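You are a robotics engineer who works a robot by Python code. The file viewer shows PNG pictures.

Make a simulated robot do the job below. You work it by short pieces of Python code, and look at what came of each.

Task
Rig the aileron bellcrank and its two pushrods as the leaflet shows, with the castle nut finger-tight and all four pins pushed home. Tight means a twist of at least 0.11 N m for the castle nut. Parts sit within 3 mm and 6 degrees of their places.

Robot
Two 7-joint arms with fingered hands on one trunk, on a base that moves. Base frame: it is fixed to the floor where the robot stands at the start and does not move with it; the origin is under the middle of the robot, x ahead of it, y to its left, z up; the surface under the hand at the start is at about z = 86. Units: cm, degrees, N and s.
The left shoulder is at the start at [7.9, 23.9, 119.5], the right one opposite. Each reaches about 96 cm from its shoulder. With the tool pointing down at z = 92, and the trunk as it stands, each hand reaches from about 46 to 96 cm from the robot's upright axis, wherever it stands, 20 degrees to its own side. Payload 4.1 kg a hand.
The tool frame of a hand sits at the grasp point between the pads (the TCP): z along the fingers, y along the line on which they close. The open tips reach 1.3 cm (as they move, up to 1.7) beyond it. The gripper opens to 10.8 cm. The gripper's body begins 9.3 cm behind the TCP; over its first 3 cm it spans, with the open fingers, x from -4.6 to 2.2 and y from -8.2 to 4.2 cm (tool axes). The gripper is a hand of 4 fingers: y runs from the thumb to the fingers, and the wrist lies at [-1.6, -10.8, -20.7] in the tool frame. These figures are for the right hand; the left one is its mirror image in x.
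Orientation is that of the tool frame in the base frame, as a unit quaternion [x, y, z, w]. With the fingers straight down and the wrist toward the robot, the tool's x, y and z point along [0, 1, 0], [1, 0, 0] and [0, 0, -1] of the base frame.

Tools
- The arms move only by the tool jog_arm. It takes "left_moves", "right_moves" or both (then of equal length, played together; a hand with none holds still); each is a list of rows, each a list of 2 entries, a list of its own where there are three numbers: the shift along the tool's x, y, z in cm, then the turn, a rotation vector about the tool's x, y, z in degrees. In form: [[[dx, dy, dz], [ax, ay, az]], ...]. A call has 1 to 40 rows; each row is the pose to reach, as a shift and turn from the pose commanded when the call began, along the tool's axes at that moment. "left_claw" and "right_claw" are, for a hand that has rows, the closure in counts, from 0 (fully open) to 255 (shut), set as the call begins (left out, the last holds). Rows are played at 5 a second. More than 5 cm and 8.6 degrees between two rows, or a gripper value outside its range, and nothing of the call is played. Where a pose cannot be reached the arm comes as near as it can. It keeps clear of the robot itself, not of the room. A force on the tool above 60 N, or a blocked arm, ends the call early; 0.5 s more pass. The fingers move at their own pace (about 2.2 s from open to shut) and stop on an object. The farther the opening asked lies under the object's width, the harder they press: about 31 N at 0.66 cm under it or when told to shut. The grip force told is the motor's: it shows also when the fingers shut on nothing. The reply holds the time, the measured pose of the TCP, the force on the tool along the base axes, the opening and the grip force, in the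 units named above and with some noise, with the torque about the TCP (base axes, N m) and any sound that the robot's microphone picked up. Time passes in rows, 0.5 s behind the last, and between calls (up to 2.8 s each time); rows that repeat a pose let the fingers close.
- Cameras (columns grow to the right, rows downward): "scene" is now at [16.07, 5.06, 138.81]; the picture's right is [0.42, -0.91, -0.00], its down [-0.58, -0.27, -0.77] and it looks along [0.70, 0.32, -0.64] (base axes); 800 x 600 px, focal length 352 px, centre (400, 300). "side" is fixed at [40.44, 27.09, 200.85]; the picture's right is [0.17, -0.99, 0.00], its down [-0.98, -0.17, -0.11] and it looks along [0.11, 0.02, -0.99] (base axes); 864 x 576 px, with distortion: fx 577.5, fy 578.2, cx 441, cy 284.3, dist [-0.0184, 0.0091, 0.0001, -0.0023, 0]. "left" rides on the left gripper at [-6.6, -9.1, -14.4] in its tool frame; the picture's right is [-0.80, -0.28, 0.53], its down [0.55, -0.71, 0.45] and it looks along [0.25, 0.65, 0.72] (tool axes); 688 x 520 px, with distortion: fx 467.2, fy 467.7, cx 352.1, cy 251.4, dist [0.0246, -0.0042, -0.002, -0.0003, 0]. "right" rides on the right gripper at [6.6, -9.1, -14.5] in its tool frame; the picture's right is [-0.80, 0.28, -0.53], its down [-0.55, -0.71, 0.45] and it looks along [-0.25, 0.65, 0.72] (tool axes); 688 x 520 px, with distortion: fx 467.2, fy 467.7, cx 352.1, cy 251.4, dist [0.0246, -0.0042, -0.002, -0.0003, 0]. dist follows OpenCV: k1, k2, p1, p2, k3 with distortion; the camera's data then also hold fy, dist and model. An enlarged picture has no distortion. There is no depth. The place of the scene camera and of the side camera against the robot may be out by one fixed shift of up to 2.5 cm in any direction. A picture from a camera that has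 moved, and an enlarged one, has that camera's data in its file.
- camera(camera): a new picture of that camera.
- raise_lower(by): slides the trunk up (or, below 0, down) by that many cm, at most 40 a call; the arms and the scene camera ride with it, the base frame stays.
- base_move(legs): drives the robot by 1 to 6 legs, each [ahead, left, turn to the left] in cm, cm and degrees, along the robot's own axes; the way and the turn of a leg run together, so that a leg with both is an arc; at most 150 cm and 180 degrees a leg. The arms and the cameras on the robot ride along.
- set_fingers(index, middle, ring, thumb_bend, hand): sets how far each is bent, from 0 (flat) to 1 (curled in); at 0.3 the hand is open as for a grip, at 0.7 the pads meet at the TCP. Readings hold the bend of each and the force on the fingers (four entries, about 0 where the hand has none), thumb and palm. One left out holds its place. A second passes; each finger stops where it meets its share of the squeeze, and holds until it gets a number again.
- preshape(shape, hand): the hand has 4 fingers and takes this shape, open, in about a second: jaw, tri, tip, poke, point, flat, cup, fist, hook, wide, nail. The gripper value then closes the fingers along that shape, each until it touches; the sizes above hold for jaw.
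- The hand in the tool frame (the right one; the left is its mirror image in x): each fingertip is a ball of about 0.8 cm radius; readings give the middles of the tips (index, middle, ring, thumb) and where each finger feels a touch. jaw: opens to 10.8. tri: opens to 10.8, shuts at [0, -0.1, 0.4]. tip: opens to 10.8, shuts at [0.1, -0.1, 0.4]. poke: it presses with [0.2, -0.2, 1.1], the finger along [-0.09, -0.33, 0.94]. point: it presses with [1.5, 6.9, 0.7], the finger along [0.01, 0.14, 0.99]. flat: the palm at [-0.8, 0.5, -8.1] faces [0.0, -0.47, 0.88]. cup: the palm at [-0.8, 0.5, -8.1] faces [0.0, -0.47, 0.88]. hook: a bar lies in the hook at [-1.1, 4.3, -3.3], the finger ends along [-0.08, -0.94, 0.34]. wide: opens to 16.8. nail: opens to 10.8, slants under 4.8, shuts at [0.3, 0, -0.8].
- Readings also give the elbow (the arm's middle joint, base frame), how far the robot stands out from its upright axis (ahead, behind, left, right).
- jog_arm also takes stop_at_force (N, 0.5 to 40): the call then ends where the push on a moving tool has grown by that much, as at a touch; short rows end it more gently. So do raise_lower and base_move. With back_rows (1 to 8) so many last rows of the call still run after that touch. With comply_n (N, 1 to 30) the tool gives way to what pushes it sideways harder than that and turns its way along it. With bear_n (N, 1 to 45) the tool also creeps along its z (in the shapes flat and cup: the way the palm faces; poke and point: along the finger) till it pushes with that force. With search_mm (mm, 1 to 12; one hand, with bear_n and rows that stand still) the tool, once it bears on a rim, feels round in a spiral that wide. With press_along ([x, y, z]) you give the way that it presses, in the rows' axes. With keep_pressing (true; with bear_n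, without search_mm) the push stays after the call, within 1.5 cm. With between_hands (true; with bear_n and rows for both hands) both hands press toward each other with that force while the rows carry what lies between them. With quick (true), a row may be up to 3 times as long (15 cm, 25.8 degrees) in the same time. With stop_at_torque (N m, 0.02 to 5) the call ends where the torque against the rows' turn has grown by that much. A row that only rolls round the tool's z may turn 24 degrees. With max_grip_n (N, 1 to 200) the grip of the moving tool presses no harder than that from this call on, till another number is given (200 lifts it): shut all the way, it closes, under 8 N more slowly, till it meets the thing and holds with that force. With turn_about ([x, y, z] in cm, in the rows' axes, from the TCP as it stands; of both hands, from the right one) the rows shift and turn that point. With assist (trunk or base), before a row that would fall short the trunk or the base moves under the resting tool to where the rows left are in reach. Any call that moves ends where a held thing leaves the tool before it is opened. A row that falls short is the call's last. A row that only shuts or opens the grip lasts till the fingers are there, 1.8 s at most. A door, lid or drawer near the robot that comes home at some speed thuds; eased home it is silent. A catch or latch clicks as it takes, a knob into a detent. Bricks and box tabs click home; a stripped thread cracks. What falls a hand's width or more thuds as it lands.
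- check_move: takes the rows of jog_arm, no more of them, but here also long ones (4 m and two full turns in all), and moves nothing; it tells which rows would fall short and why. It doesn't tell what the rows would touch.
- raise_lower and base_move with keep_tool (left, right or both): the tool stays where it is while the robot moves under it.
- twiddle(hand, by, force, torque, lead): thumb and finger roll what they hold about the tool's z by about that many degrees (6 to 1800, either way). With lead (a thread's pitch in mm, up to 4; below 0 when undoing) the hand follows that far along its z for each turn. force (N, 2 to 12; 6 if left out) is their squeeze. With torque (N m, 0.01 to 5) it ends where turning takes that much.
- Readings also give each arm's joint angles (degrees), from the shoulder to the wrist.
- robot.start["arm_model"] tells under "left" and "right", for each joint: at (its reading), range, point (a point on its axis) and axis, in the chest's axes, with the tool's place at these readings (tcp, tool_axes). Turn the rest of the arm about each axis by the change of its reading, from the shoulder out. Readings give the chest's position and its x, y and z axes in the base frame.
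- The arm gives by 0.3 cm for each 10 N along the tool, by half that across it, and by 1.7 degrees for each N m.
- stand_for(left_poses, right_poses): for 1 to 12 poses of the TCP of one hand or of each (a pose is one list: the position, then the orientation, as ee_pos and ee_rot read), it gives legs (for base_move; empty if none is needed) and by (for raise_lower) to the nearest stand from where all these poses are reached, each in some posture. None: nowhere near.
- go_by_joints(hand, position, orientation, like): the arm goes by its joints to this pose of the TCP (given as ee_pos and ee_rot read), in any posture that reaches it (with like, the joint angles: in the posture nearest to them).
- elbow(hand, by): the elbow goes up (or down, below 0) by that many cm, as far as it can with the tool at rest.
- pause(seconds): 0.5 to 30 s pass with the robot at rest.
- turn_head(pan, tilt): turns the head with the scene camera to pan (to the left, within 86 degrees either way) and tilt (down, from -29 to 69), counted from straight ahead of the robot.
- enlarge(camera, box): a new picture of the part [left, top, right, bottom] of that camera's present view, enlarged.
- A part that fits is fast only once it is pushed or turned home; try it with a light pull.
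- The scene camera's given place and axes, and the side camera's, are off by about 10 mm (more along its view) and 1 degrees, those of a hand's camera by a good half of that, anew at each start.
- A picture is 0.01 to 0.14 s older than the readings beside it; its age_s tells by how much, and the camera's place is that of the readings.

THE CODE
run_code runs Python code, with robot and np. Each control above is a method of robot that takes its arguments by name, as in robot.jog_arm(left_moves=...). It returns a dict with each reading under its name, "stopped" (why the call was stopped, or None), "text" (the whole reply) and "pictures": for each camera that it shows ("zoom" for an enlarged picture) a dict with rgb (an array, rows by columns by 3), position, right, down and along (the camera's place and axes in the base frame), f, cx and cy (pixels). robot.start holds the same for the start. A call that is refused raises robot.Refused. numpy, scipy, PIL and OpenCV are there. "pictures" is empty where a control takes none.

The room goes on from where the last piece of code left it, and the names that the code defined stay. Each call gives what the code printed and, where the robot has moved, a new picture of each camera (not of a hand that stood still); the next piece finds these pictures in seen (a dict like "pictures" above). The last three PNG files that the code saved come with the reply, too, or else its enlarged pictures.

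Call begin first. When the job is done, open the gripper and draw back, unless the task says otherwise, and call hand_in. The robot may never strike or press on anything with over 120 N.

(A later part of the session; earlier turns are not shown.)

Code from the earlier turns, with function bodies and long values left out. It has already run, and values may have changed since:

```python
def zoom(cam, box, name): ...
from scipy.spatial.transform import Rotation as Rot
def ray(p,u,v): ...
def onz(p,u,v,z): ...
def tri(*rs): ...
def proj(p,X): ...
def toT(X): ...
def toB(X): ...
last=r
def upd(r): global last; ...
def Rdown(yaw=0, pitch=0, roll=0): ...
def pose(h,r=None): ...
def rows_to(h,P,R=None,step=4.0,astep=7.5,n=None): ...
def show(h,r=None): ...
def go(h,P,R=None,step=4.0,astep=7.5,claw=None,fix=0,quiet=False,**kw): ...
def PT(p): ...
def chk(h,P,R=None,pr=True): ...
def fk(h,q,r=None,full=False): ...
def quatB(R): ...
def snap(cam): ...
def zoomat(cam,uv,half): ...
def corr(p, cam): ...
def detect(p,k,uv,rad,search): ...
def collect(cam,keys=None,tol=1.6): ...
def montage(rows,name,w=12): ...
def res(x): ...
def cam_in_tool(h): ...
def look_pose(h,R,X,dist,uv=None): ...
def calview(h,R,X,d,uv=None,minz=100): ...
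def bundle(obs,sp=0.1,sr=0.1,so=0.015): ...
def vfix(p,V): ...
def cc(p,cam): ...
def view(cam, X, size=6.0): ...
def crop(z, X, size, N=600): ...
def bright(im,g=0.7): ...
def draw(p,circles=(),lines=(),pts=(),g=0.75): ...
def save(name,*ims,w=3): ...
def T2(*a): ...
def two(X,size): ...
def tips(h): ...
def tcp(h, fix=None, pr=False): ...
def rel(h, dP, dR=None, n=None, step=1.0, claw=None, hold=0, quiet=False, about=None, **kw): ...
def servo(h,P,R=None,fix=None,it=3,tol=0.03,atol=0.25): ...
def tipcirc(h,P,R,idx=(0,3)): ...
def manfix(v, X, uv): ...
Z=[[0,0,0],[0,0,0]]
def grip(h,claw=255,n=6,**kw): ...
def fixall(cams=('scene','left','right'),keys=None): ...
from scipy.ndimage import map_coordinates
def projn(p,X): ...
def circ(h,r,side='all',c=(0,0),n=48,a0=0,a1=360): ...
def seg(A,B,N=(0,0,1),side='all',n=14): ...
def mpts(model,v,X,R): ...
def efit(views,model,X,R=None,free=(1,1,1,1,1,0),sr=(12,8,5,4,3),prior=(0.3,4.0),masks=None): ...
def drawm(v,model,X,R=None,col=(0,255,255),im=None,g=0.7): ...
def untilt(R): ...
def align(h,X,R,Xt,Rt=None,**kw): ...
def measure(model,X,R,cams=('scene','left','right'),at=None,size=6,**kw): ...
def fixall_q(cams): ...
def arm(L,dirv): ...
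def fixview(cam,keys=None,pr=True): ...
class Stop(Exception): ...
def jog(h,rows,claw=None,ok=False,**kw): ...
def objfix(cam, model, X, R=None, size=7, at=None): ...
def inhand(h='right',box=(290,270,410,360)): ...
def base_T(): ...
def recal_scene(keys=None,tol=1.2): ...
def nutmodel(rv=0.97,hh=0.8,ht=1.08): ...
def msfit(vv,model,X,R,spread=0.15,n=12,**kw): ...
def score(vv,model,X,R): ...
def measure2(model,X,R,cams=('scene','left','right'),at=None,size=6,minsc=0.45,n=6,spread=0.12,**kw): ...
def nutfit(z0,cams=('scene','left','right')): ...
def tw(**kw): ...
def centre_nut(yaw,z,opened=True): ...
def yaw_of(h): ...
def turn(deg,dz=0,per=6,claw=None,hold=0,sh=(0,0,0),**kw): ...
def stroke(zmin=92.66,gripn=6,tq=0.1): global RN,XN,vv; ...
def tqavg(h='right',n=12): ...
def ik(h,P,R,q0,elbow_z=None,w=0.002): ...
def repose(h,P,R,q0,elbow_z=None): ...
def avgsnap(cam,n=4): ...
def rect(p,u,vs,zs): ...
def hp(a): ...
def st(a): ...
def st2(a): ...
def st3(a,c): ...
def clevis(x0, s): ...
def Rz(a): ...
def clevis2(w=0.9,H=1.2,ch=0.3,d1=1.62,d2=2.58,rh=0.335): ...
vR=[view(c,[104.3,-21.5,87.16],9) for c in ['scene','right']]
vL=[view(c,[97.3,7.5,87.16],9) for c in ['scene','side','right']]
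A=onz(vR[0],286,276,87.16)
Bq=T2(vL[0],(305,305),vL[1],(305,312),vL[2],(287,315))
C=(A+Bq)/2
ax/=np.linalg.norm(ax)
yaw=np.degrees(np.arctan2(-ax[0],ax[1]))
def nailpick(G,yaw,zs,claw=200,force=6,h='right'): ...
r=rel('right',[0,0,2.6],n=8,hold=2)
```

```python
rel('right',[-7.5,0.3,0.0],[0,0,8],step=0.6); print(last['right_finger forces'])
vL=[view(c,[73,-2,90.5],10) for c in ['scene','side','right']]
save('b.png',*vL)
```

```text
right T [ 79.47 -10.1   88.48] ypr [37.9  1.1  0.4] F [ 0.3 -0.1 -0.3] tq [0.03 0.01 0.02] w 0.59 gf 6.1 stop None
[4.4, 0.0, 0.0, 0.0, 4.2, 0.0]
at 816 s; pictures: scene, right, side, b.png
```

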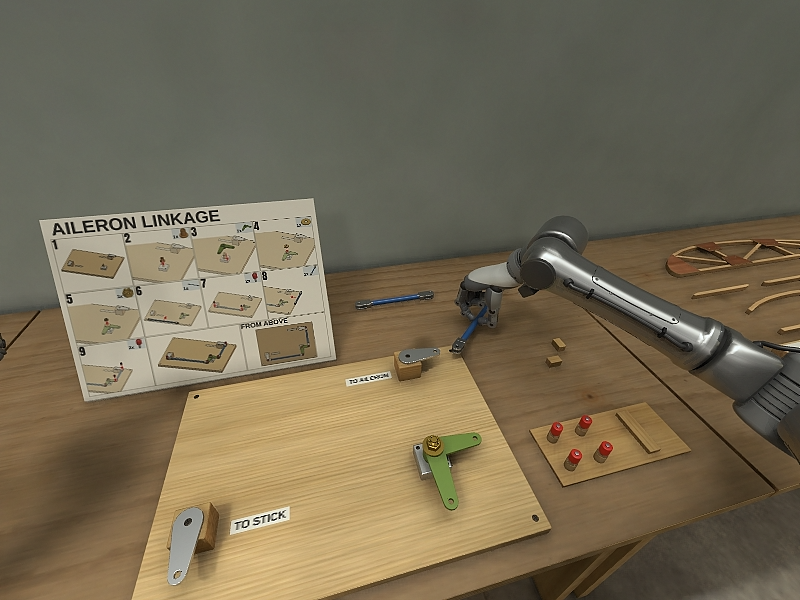

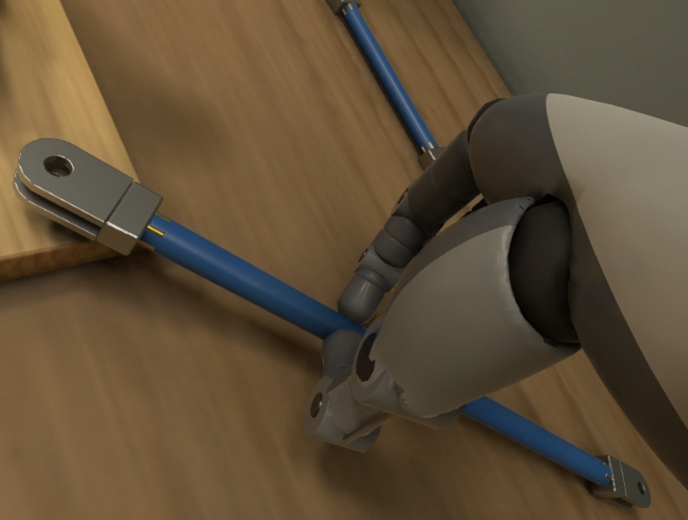

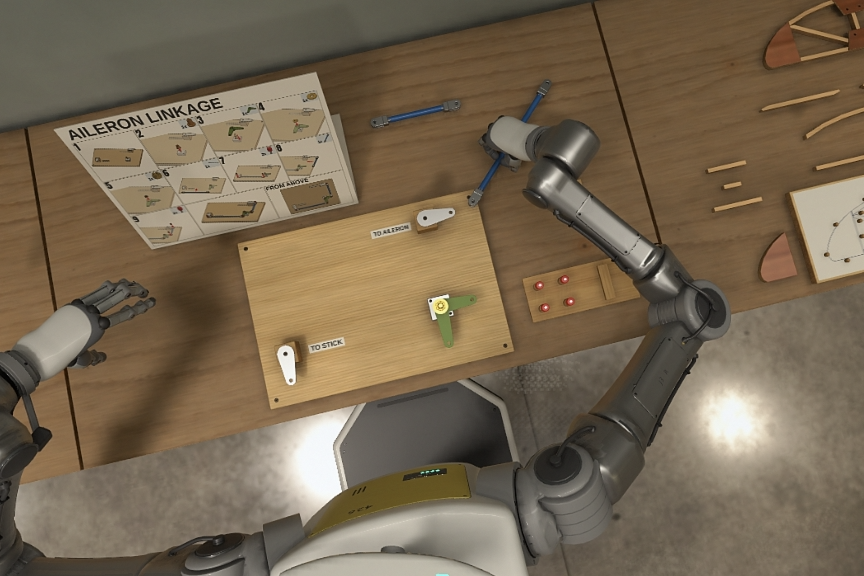

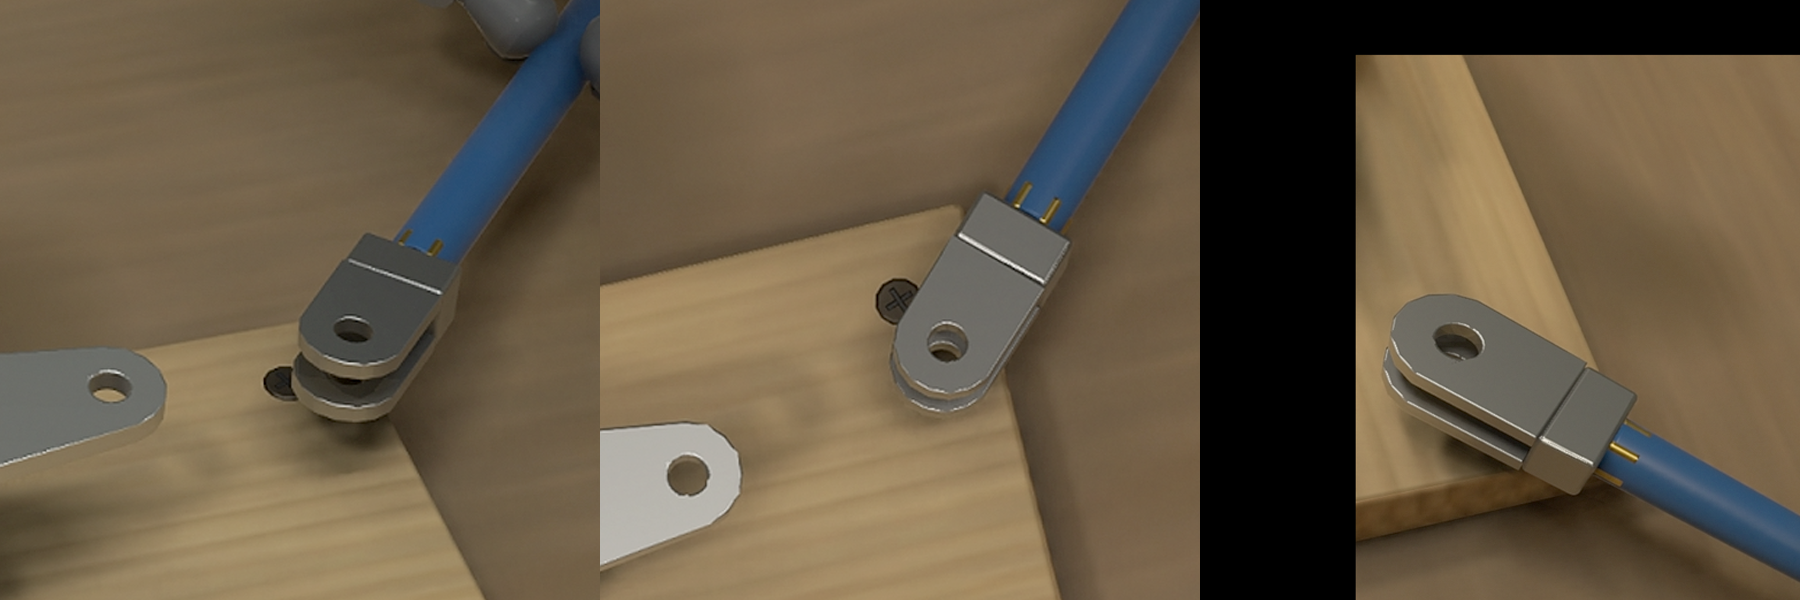

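```python
X=T2(vL[0],(353,329),vL[1],(347,341),vL[2],(258,340))
rel('right',[-0.8,1.3,0],step=0.5)
dz=(X[2]-1.2-0.4-87.77)*19.5/27; print(dz)
r=rel('right',[0,0,-dz-0.25],step=0.2,hold=1)
vL=[view(c,[71.6,-1.3,89.2],8) for c in ['scene','side','right']]
save('b.png',*vL)
```

```text
[72.182 -2.627 90.436] [0.021 0.037 0.023]
right T [78.71 -8.71 88.47] ypr [37.9  1.1  0.4] F [-0.7 -0.2 -1.2] tq [ 0.    0.01 -0.03] w 0.59 gf 6.0 stop None
0.7698755712707768
right T [78.55 -8.83 87.6 ] ypr [37.9  1.1  0.4] F [ 0.5 -0.9  0.9] tq [ 0.01 -0.04  0.03] w 0.62 gf 5.8 stop None
at 819 s; pictures: scene, right, side, b.png
```

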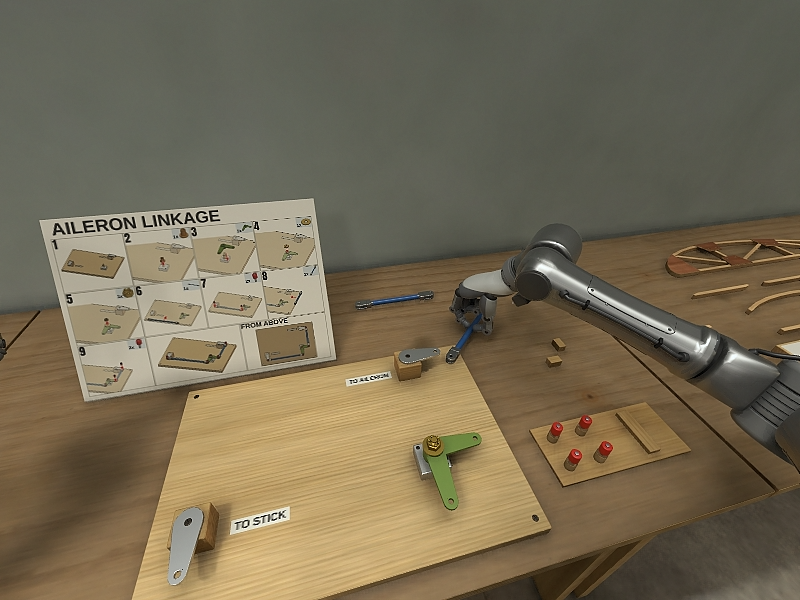

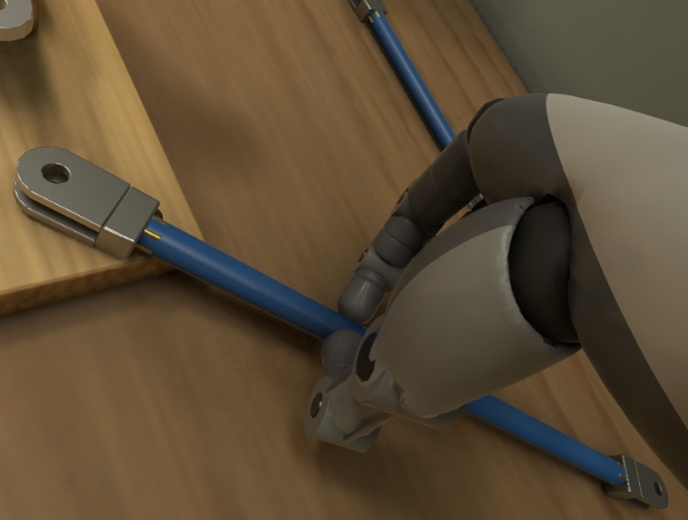

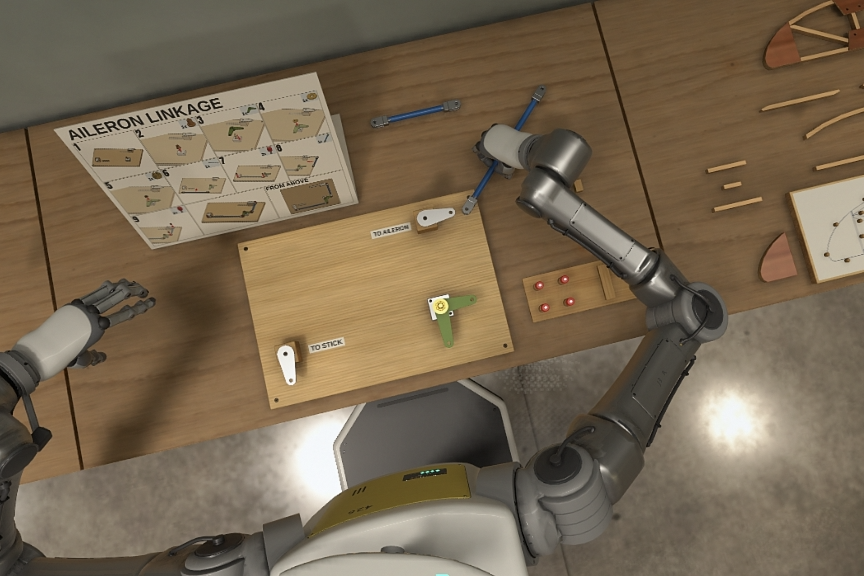

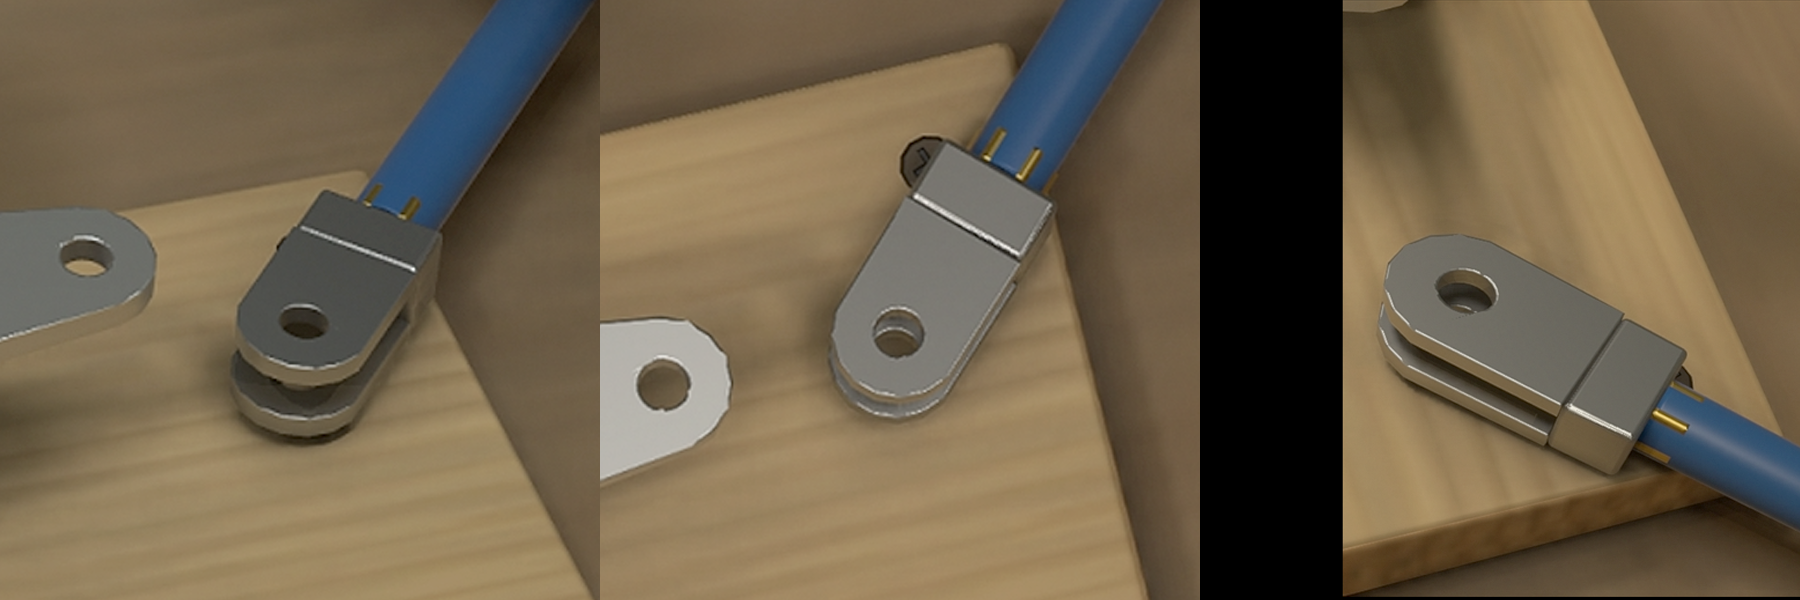

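```python
grip('right',190,4)
rel('right',[0,0,5.5],step=1.2)
upd(robot.preshape(shape='tri',hand='right'))
grip('right',190,6)
fixall_q(['scene'])
vL=[view(c,[71.3,-1.4,89.2],7) for c in ['scene','side','right']]
vR=[view(c,[92.6,-22.5,87.2],7) for c in ['scene','side','right']]
save('b.png',*vL,*vR)
```

```text
right T [78.55 -8.75 87.43] ypr [37.9  1.1  0.4] F [ 0.  -0.2  0.5] tq [ 0.01 -0.04 -0.02] w 2.81 gf 0.0 stop None
   tips [[0.21, 2.17, -0.84], [0.06, -2.16, -0.86]] [0.0, 0.1, 0.0, 0.0, 0.1, 0.1]
right T [78.72 -8.73 93.1 ] ypr [37.9  1.1  0.4] F [ 0.6 -0.4  0.6] tq [-0.01 -0.01 -0.01] w 2.81 gf 0.2 stop None
right T [78.6  -8.67 93.08] ypr [37.9  1.1  0.4] F [0.1 0.  0.2] tq [ 0.    0.   -0.01] w 2.68 gf 0.0 stop None
   tips [[0.94, 2.09, 0.37], [-0.01, -2.22, 0.42]] [0.0, 0.0, 0.0, 0.0, 0.0, 0.0]
at 826 s; pictures: scene, right, side, b.png
```

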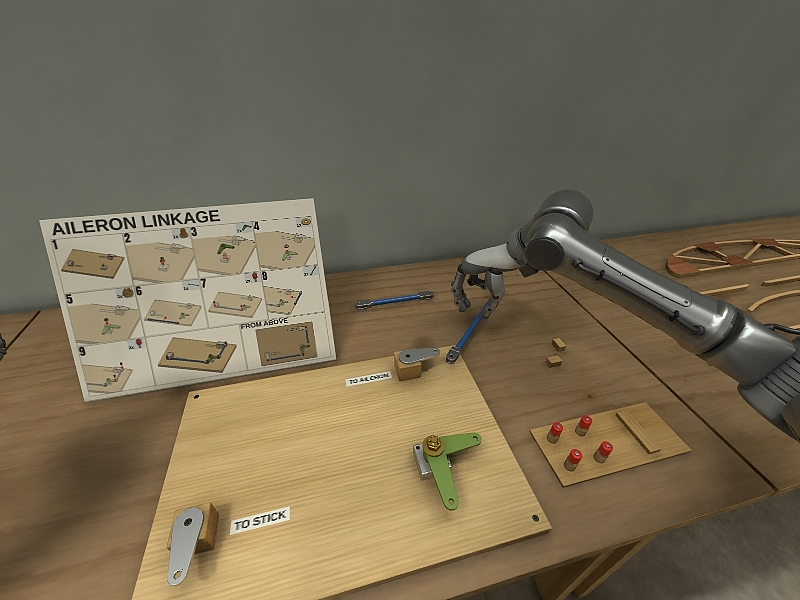

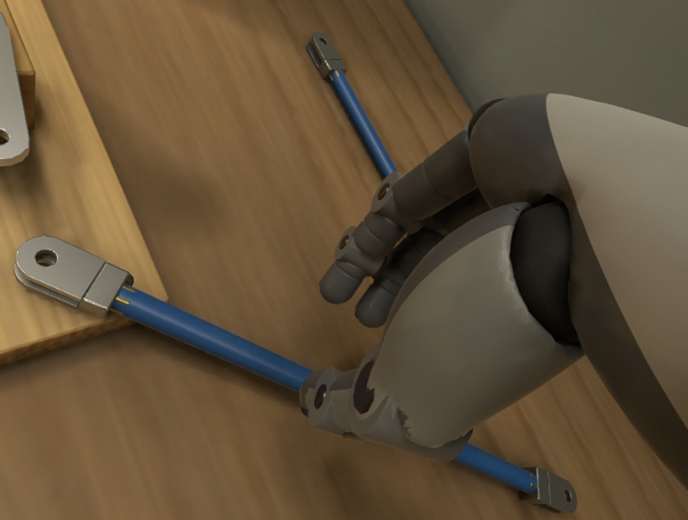

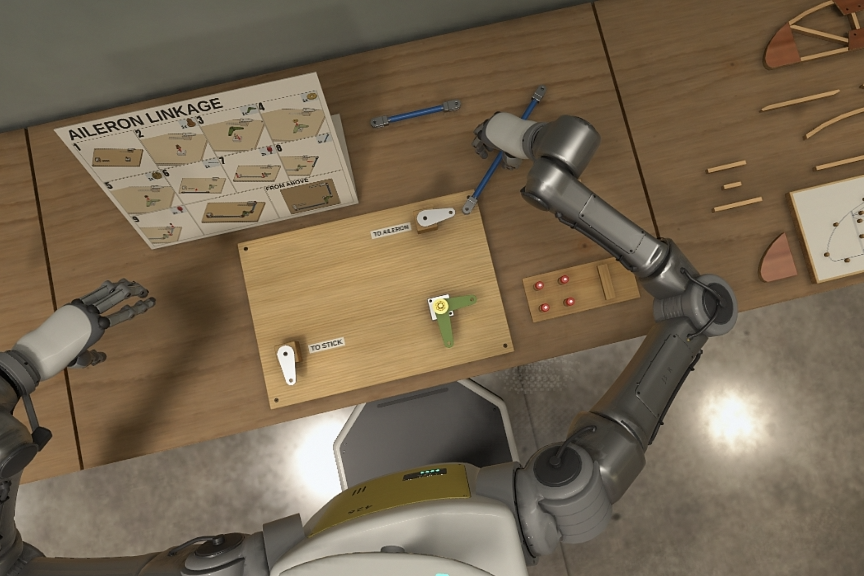

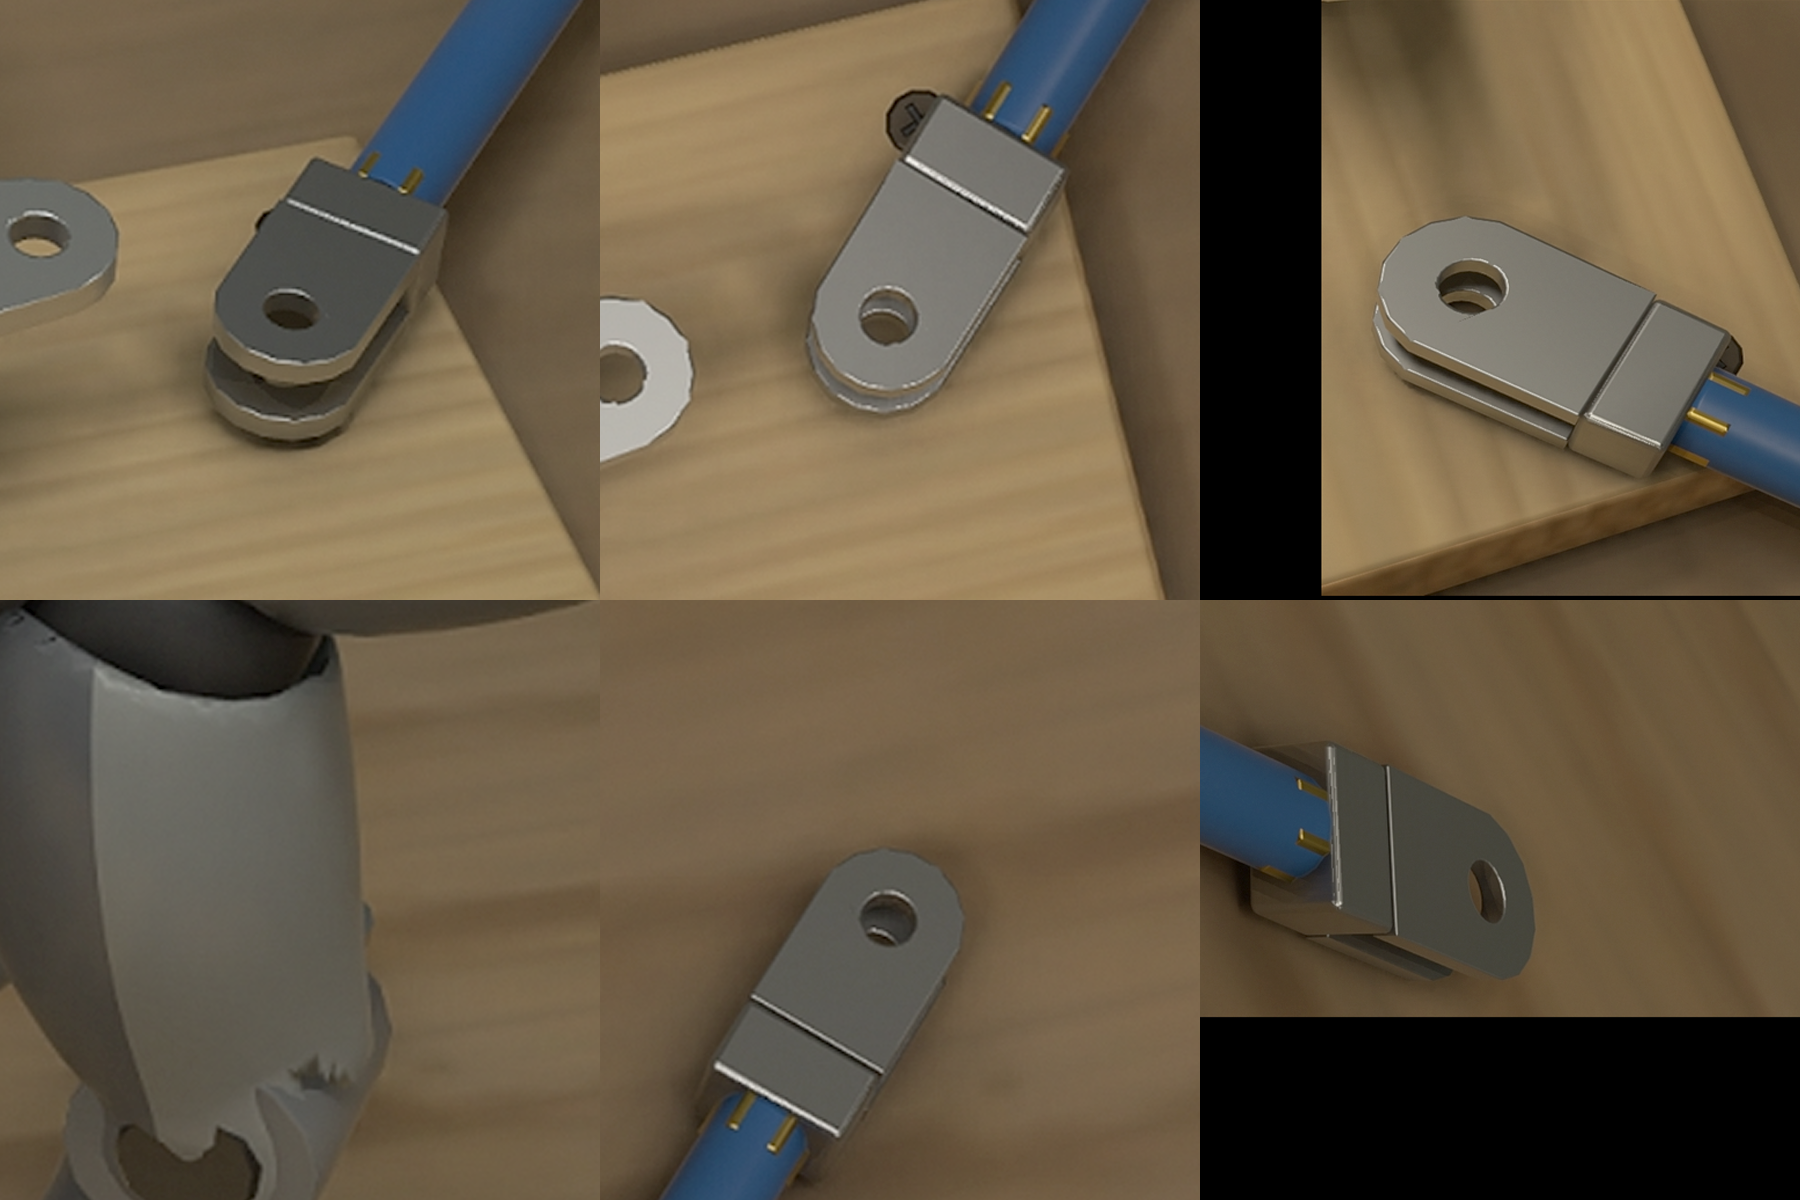

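```python
import io,contextlib
def quiet(f,*a,**k):
    with contextlib.redirect_stdout(io.StringIO()): return f(*a,**k)
XLf=T2(vL[0],(292,309),vL[1],(288,313),vL[2],(272,286)); XRf=T2(vR[1],(288,317),vR[2],(286,291)); print(np.linalg.norm(XLf-XRf))
def rodR(XR_,XL_,roll=0):
    x=(XL_-XR_)/np.linalg.norm(XL_-XR_); y=np.cross([0,0,1],x); y/=np.linalg.norm(y)
    return np.stack([x,y,np.cross(x,y)],1)@Rot.from_euler('x',roll,degrees=True).as_matrix()
Rr=rodR(XRf,XLf)
par=dict(w=0.9,H=1.2,ch=0.3,d1=1.62,d2=2.58,rh=0.335)
def ev(par):
    M=clevis2(**par); s=[]
    for v in vL:
        X1,R1=quiet(efit,[v],M,XLf,Rr,free=(1,1,0,0,0,0),sr=(8,5,3))
        v2=v; 
        gx,gy=(score([v],M,X1,R1),v['_g'])[1]; P,T=mpts(M,v,X1,R1); u=projn(v,X1+P@R1.T); t=projn(v,X1+(P+.01*T)@R1.T)-u; t/=np.linalg.norm(t,axis=1)[:,None]
        g=np.sqrt(sum((-map_coordinates(gx[...,c],[u[:,1]-.5,u[:,0]-.5],order=1)*t[:,1]+map_coordinates(gy[...,c],[u[:,1]-.5,u[:,0]-.5],order=1)*t[:,0])**2 for c in range(3)))
        s.append(np.mean(np.sqrt(g)))
    return np.mean(s)
for it in range(2):
    for k,ds in dict(w=.02,H=.03,ch=.02,d1=.03,d2=.03,rh=.012).items():
        vals=[par[k]+ds*i for i in range(-3,4)]; sc=[ev({**par,k:x}) for x in vals]; par[k]=vals[int(np.argmax(sc))]
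    print({k:round(x,3) for k,x in par.items()},max(sc))
MCL=clevis2(**par)
X1,R1=efit(vL,MCL,XLf,Rr,free=(1,1,1,1,1,1))
save('b.png',*[drawm(v,MCL,X1,R1) for v in vL])
```

```text
[71.102 -1.21  89.314] [0.011 0.046 0.036]
[ 92.41  -22.296  87.236] [0.009 0.009]
30.049008170304745
{'w': 0.88, 'H': 1.17, 'ch': 0.3, 'd1': 1.71, 'd2': 2.61, 'rh': 0.335} 0.40065435617426753
{'w': 0.88, 'H': 1.17, 'ch': 0.3, 'd1': 1.68, 'd2': 2.61, 'rh': 0.335} 0.4021295399519174
fit [71.117 -1.221 89.248] rot [  4.08  -1.62 134.91] inl 312 / 378
at 826 s; pictures: b.png
```

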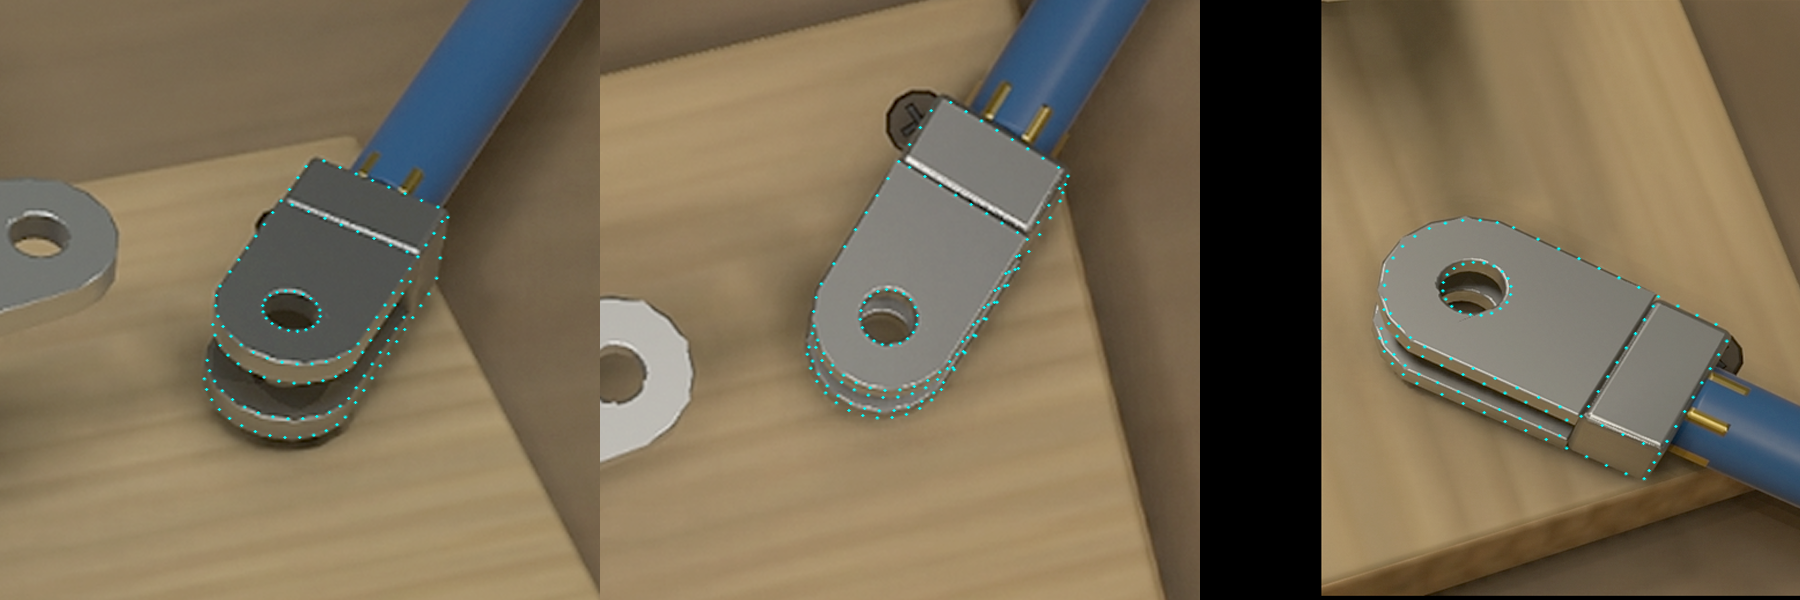

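```python
FH=1.18
def rodmodel(L,rt=0.55,tube=True):
    M=[]
    for s in (1,-1):
        Q=Rz(0 if s>0 else 180)
        for m in clevis2(w=0.885,H=FH,ch=0.3,d1=1.68,d2=2.6):
            M.append(dict(P=m['P']@Q.T+[s*L/2,0,FH/2],T=m['T']@Q.T,N=m['N']@Q.T,side=m['side']))
        if tube:
            xs=s*(L/2-np.linspace(3.3,5.5,6)); M.append(dict(P=np.c_[xs,0*xs,0*xs],side='sil',r=rt))
    return M
def mpts(model,v,X,R):
    Ps=[];Ts=[]
    for m in model:
        P=X+m['P']@R.T; d=v['position']-P; d/=np.linalg.norm(d,axis=1)[:,None]
        if isinstance(m['side'],str) and m['side']=='sil':
            a=np.array(m.get('ax',[1.,0,0])); n=np.cross(a,d@R); n/=np.linalg.norm(n,axis=1)[:,None]
            for s in (1,-1): Ps.append(m['P']+s*m['r']*n); Ts.append(np.tile(a,(len(n),1)))
            continue
        N=m['N']@R.T; f=(N*d).sum(1)
        k={'all':np.ones(len(P),bool),'front':f>0.05,'back':f<-0.05}.get(m['side'])
        if k is None: k=f>m['side']
        Ps.append(m['P'][k]);Ts.append(m['T'][k])
    P=np.vstack(Ps);T=np.vstack(Ts)
    if 'X' in v:
        k=np.linalg.norm(X+P@R.T-v['X'],axis=1)<max(8,v['size']*1.2)
        if k.sum()>0: P,T=P[k],T[k]
    return P,T
MLR=rodmodel(30.0); MSR=rodmodel(17.0)
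X0=(XLf+XRf)/2-Rr[:,2]*FH/2
Xr,Rr=efit(vL+vR[1:],MLR,X0,Rr,free=(1,1,1,1,1,1))
def ypr(R): return Rot.from_matrix(R).as_euler('ZYX',degrees=True).round(2)
print(ypr(Rr))
save('b.png',*[drawm(v,MLR,Xr,Rr) for v in vL+vR])
Rl=rodR(Xr-Rr[:,0],Xr+Rr[:,0])
Rg=Rl@np.diag([1,-1,-1.]); GP=np.array([0.0,0.05,0.40])
go('right',Xr+[0,0,2.2]-Rg@GP,Rg,step=1.0,astep=3)
go('right',Xr+[0,0,0.3]-Rg@GP,Rg,step=0.5,astep=3)
vv=[view(c,Xr,6) for c in ['scene','right']]
P,R=pose('right'); print([R.T@(Xr-P)],tips('right').tolist())
save('a.png',*[draw(v,pts=[P+R@t for t in tips('right')[[0,1,3]]],lines=[(Xr-Rr[:,0]*3,Xr+Rr[:,0]*3)]) for v in vv])
```

```text
fit [ 81.718 -11.721  87.673] rot [  4.39  -2.3  135.21] inl 493 / 605
[135.29  -3.87  -0.36]
right T [ 81.8  -11.96  90.15] ypr [45.1 -0.2  4. ] F [-0.3 -1.1 -0.7] tq [-0.02  0.02  0.02] w 2.7 gf 0.1 stop None
right T [ 81.46 -11.56  88.53] ypr [45.4  0.5  3.8] F [-0.5 -1.1  0.2] tq [ 0.   -0.02  0.  ] w 2.7 gf 0.1 stop None
[array([-0.351,  0.069,  0.835])] [[0.94, 2.09, 0.37], [-1.02, 2.09, 0.4], [-2.74, -0.84, -6.09], [-0.01, -2.22, 0.42]]
at 829 s; pictures: scene, right, side, b.png, a.png
```

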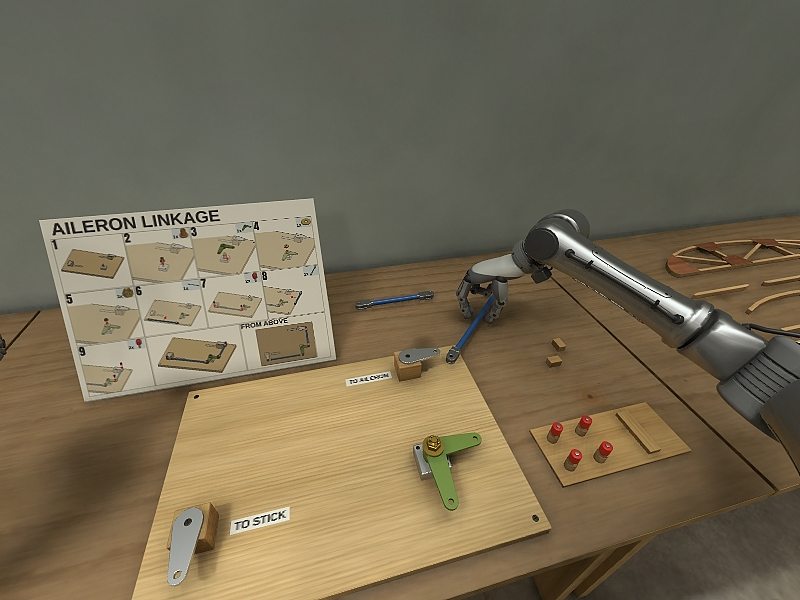

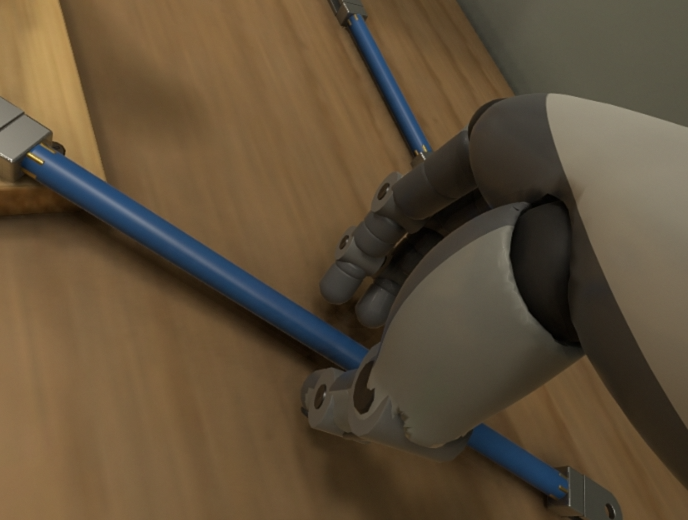

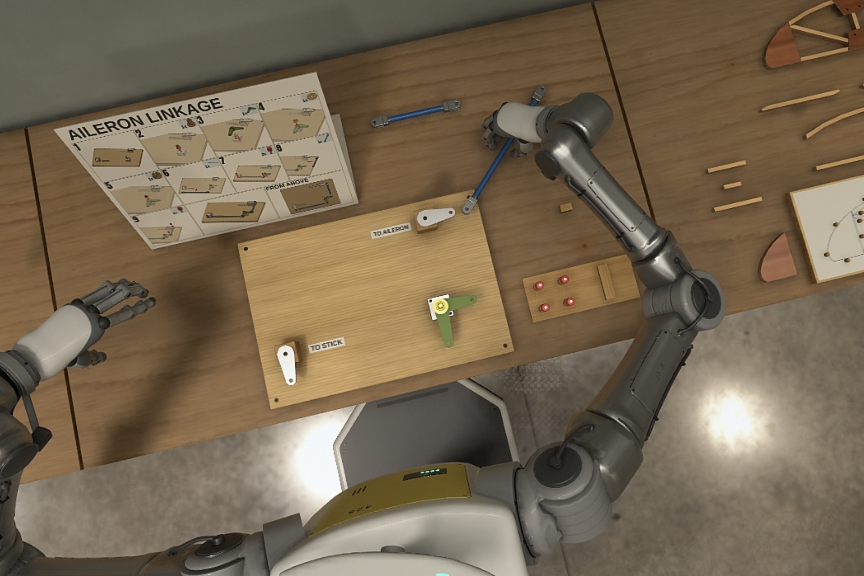

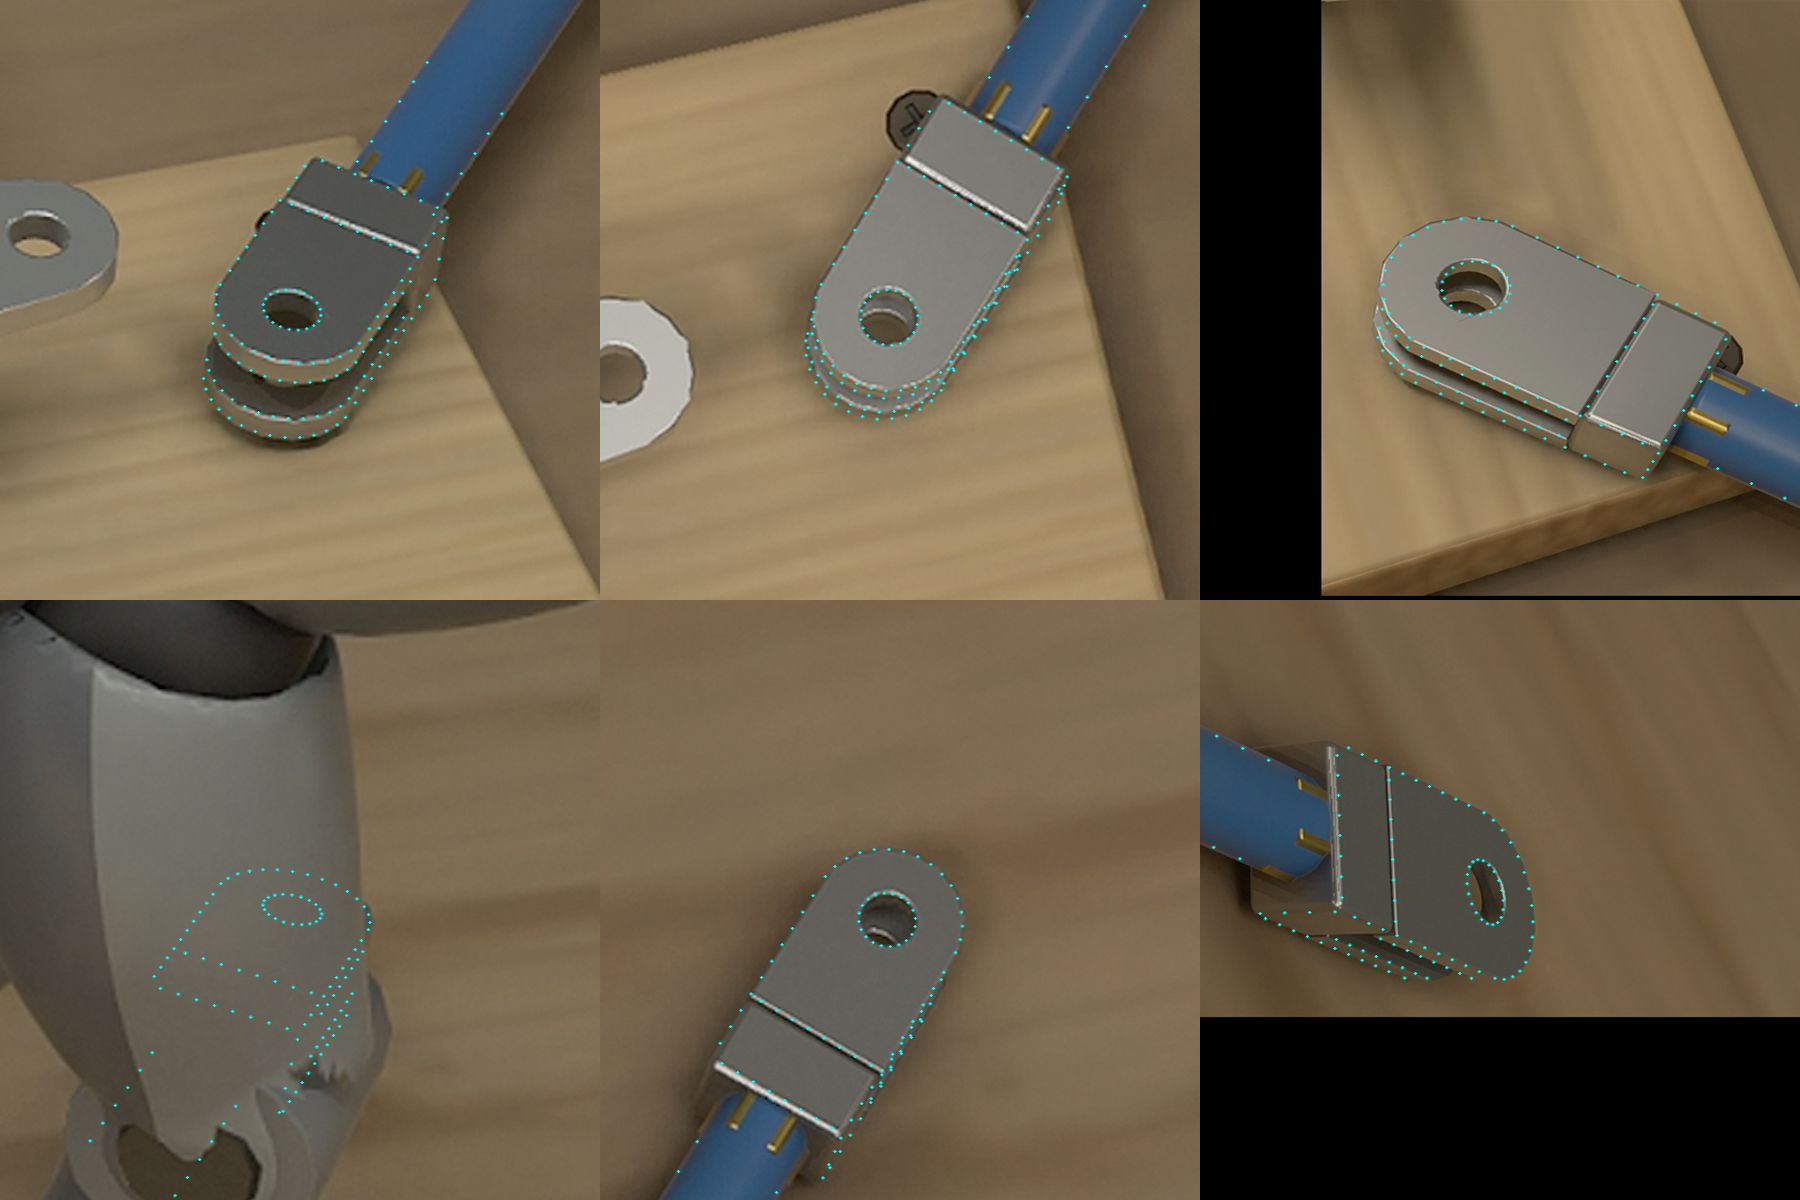

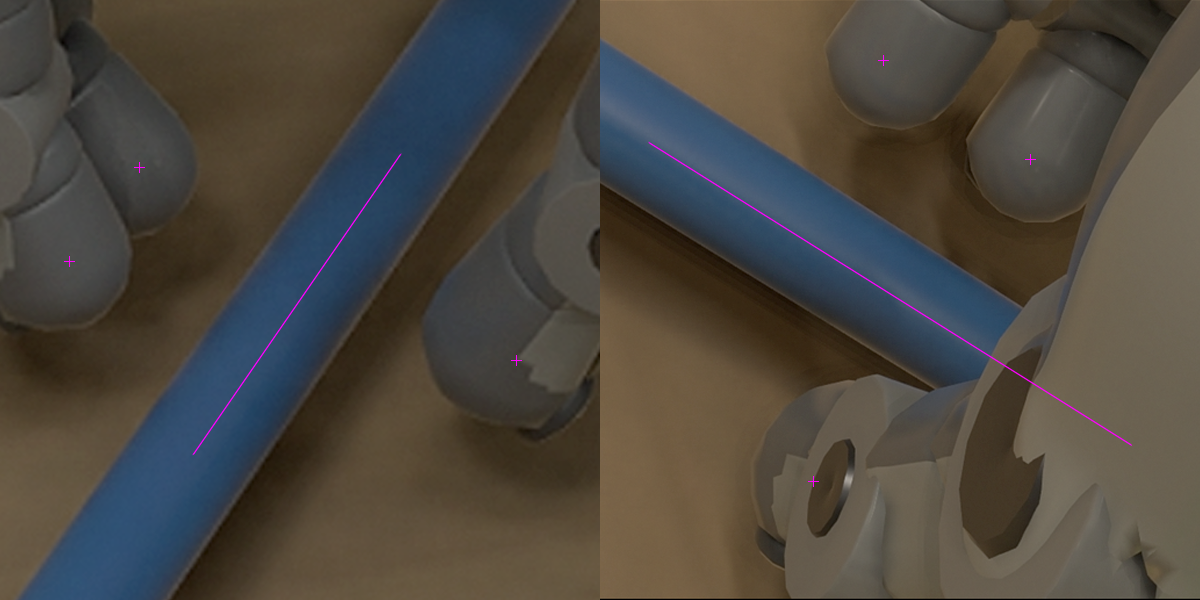

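```python
for a,b in [((62,260),(297,58)),((130,168),(434,155)),((503,343),(232,462))]:
    Bc=T2(vv[0],a,vv[1],b); print('   tool',R.T@(Bc-P),'rod',Rr.T@(Bc-Xr))
rel('right',R@np.array([-0.25,0.05,0.42]),n=3,hold=1)
vv=[view(c,Xr,6) for c in ['scene','right']]
P,R=pose('right'); print([R.T@(Xr-P)],tips('right').tolist())
save('a.png',*[draw(v,pts=[P+R@t for t in tips('right')[[0,1,3]]],lines=[(Xr-Rr[:,0]*3,Xr+Rr[:,0]*3)]) for v in vv])
```

```text
[82.437 -9.386 88.114] [0.038 0.038]
   tool [0.803 2.234 0.451] rod [ 1.158 -2.168  0.35 ]
[ 83.748 -10.71   87.975] [0.011 0.011]
   tool [-1.065  2.211  0.468] rod [-0.709 -2.149  0.337]
[ 80.063 -13.035  88.24 ] [0.007 0.007]
   tool [-0.058 -2.032  0.304] rod [0.289 2.094 0.561]
right T [ 81.83 -11.73  87.93] ypr [45.4  0.5  3.8] F [ 0.3  0.2 -0.2] tq [ 0.03  0.03 -0.01] w 2.7 gf 0.1 stop None
[array([ 0.065, -0.071,  0.262])] [[0.94, 2.09, 0.37], [-1.02, 2.09, 0.4], [-2.74, -0.84, -6.09], [-0.01, -2.22, 0.42]]
at 830 s; pictures: scene, right, side, a.png
```

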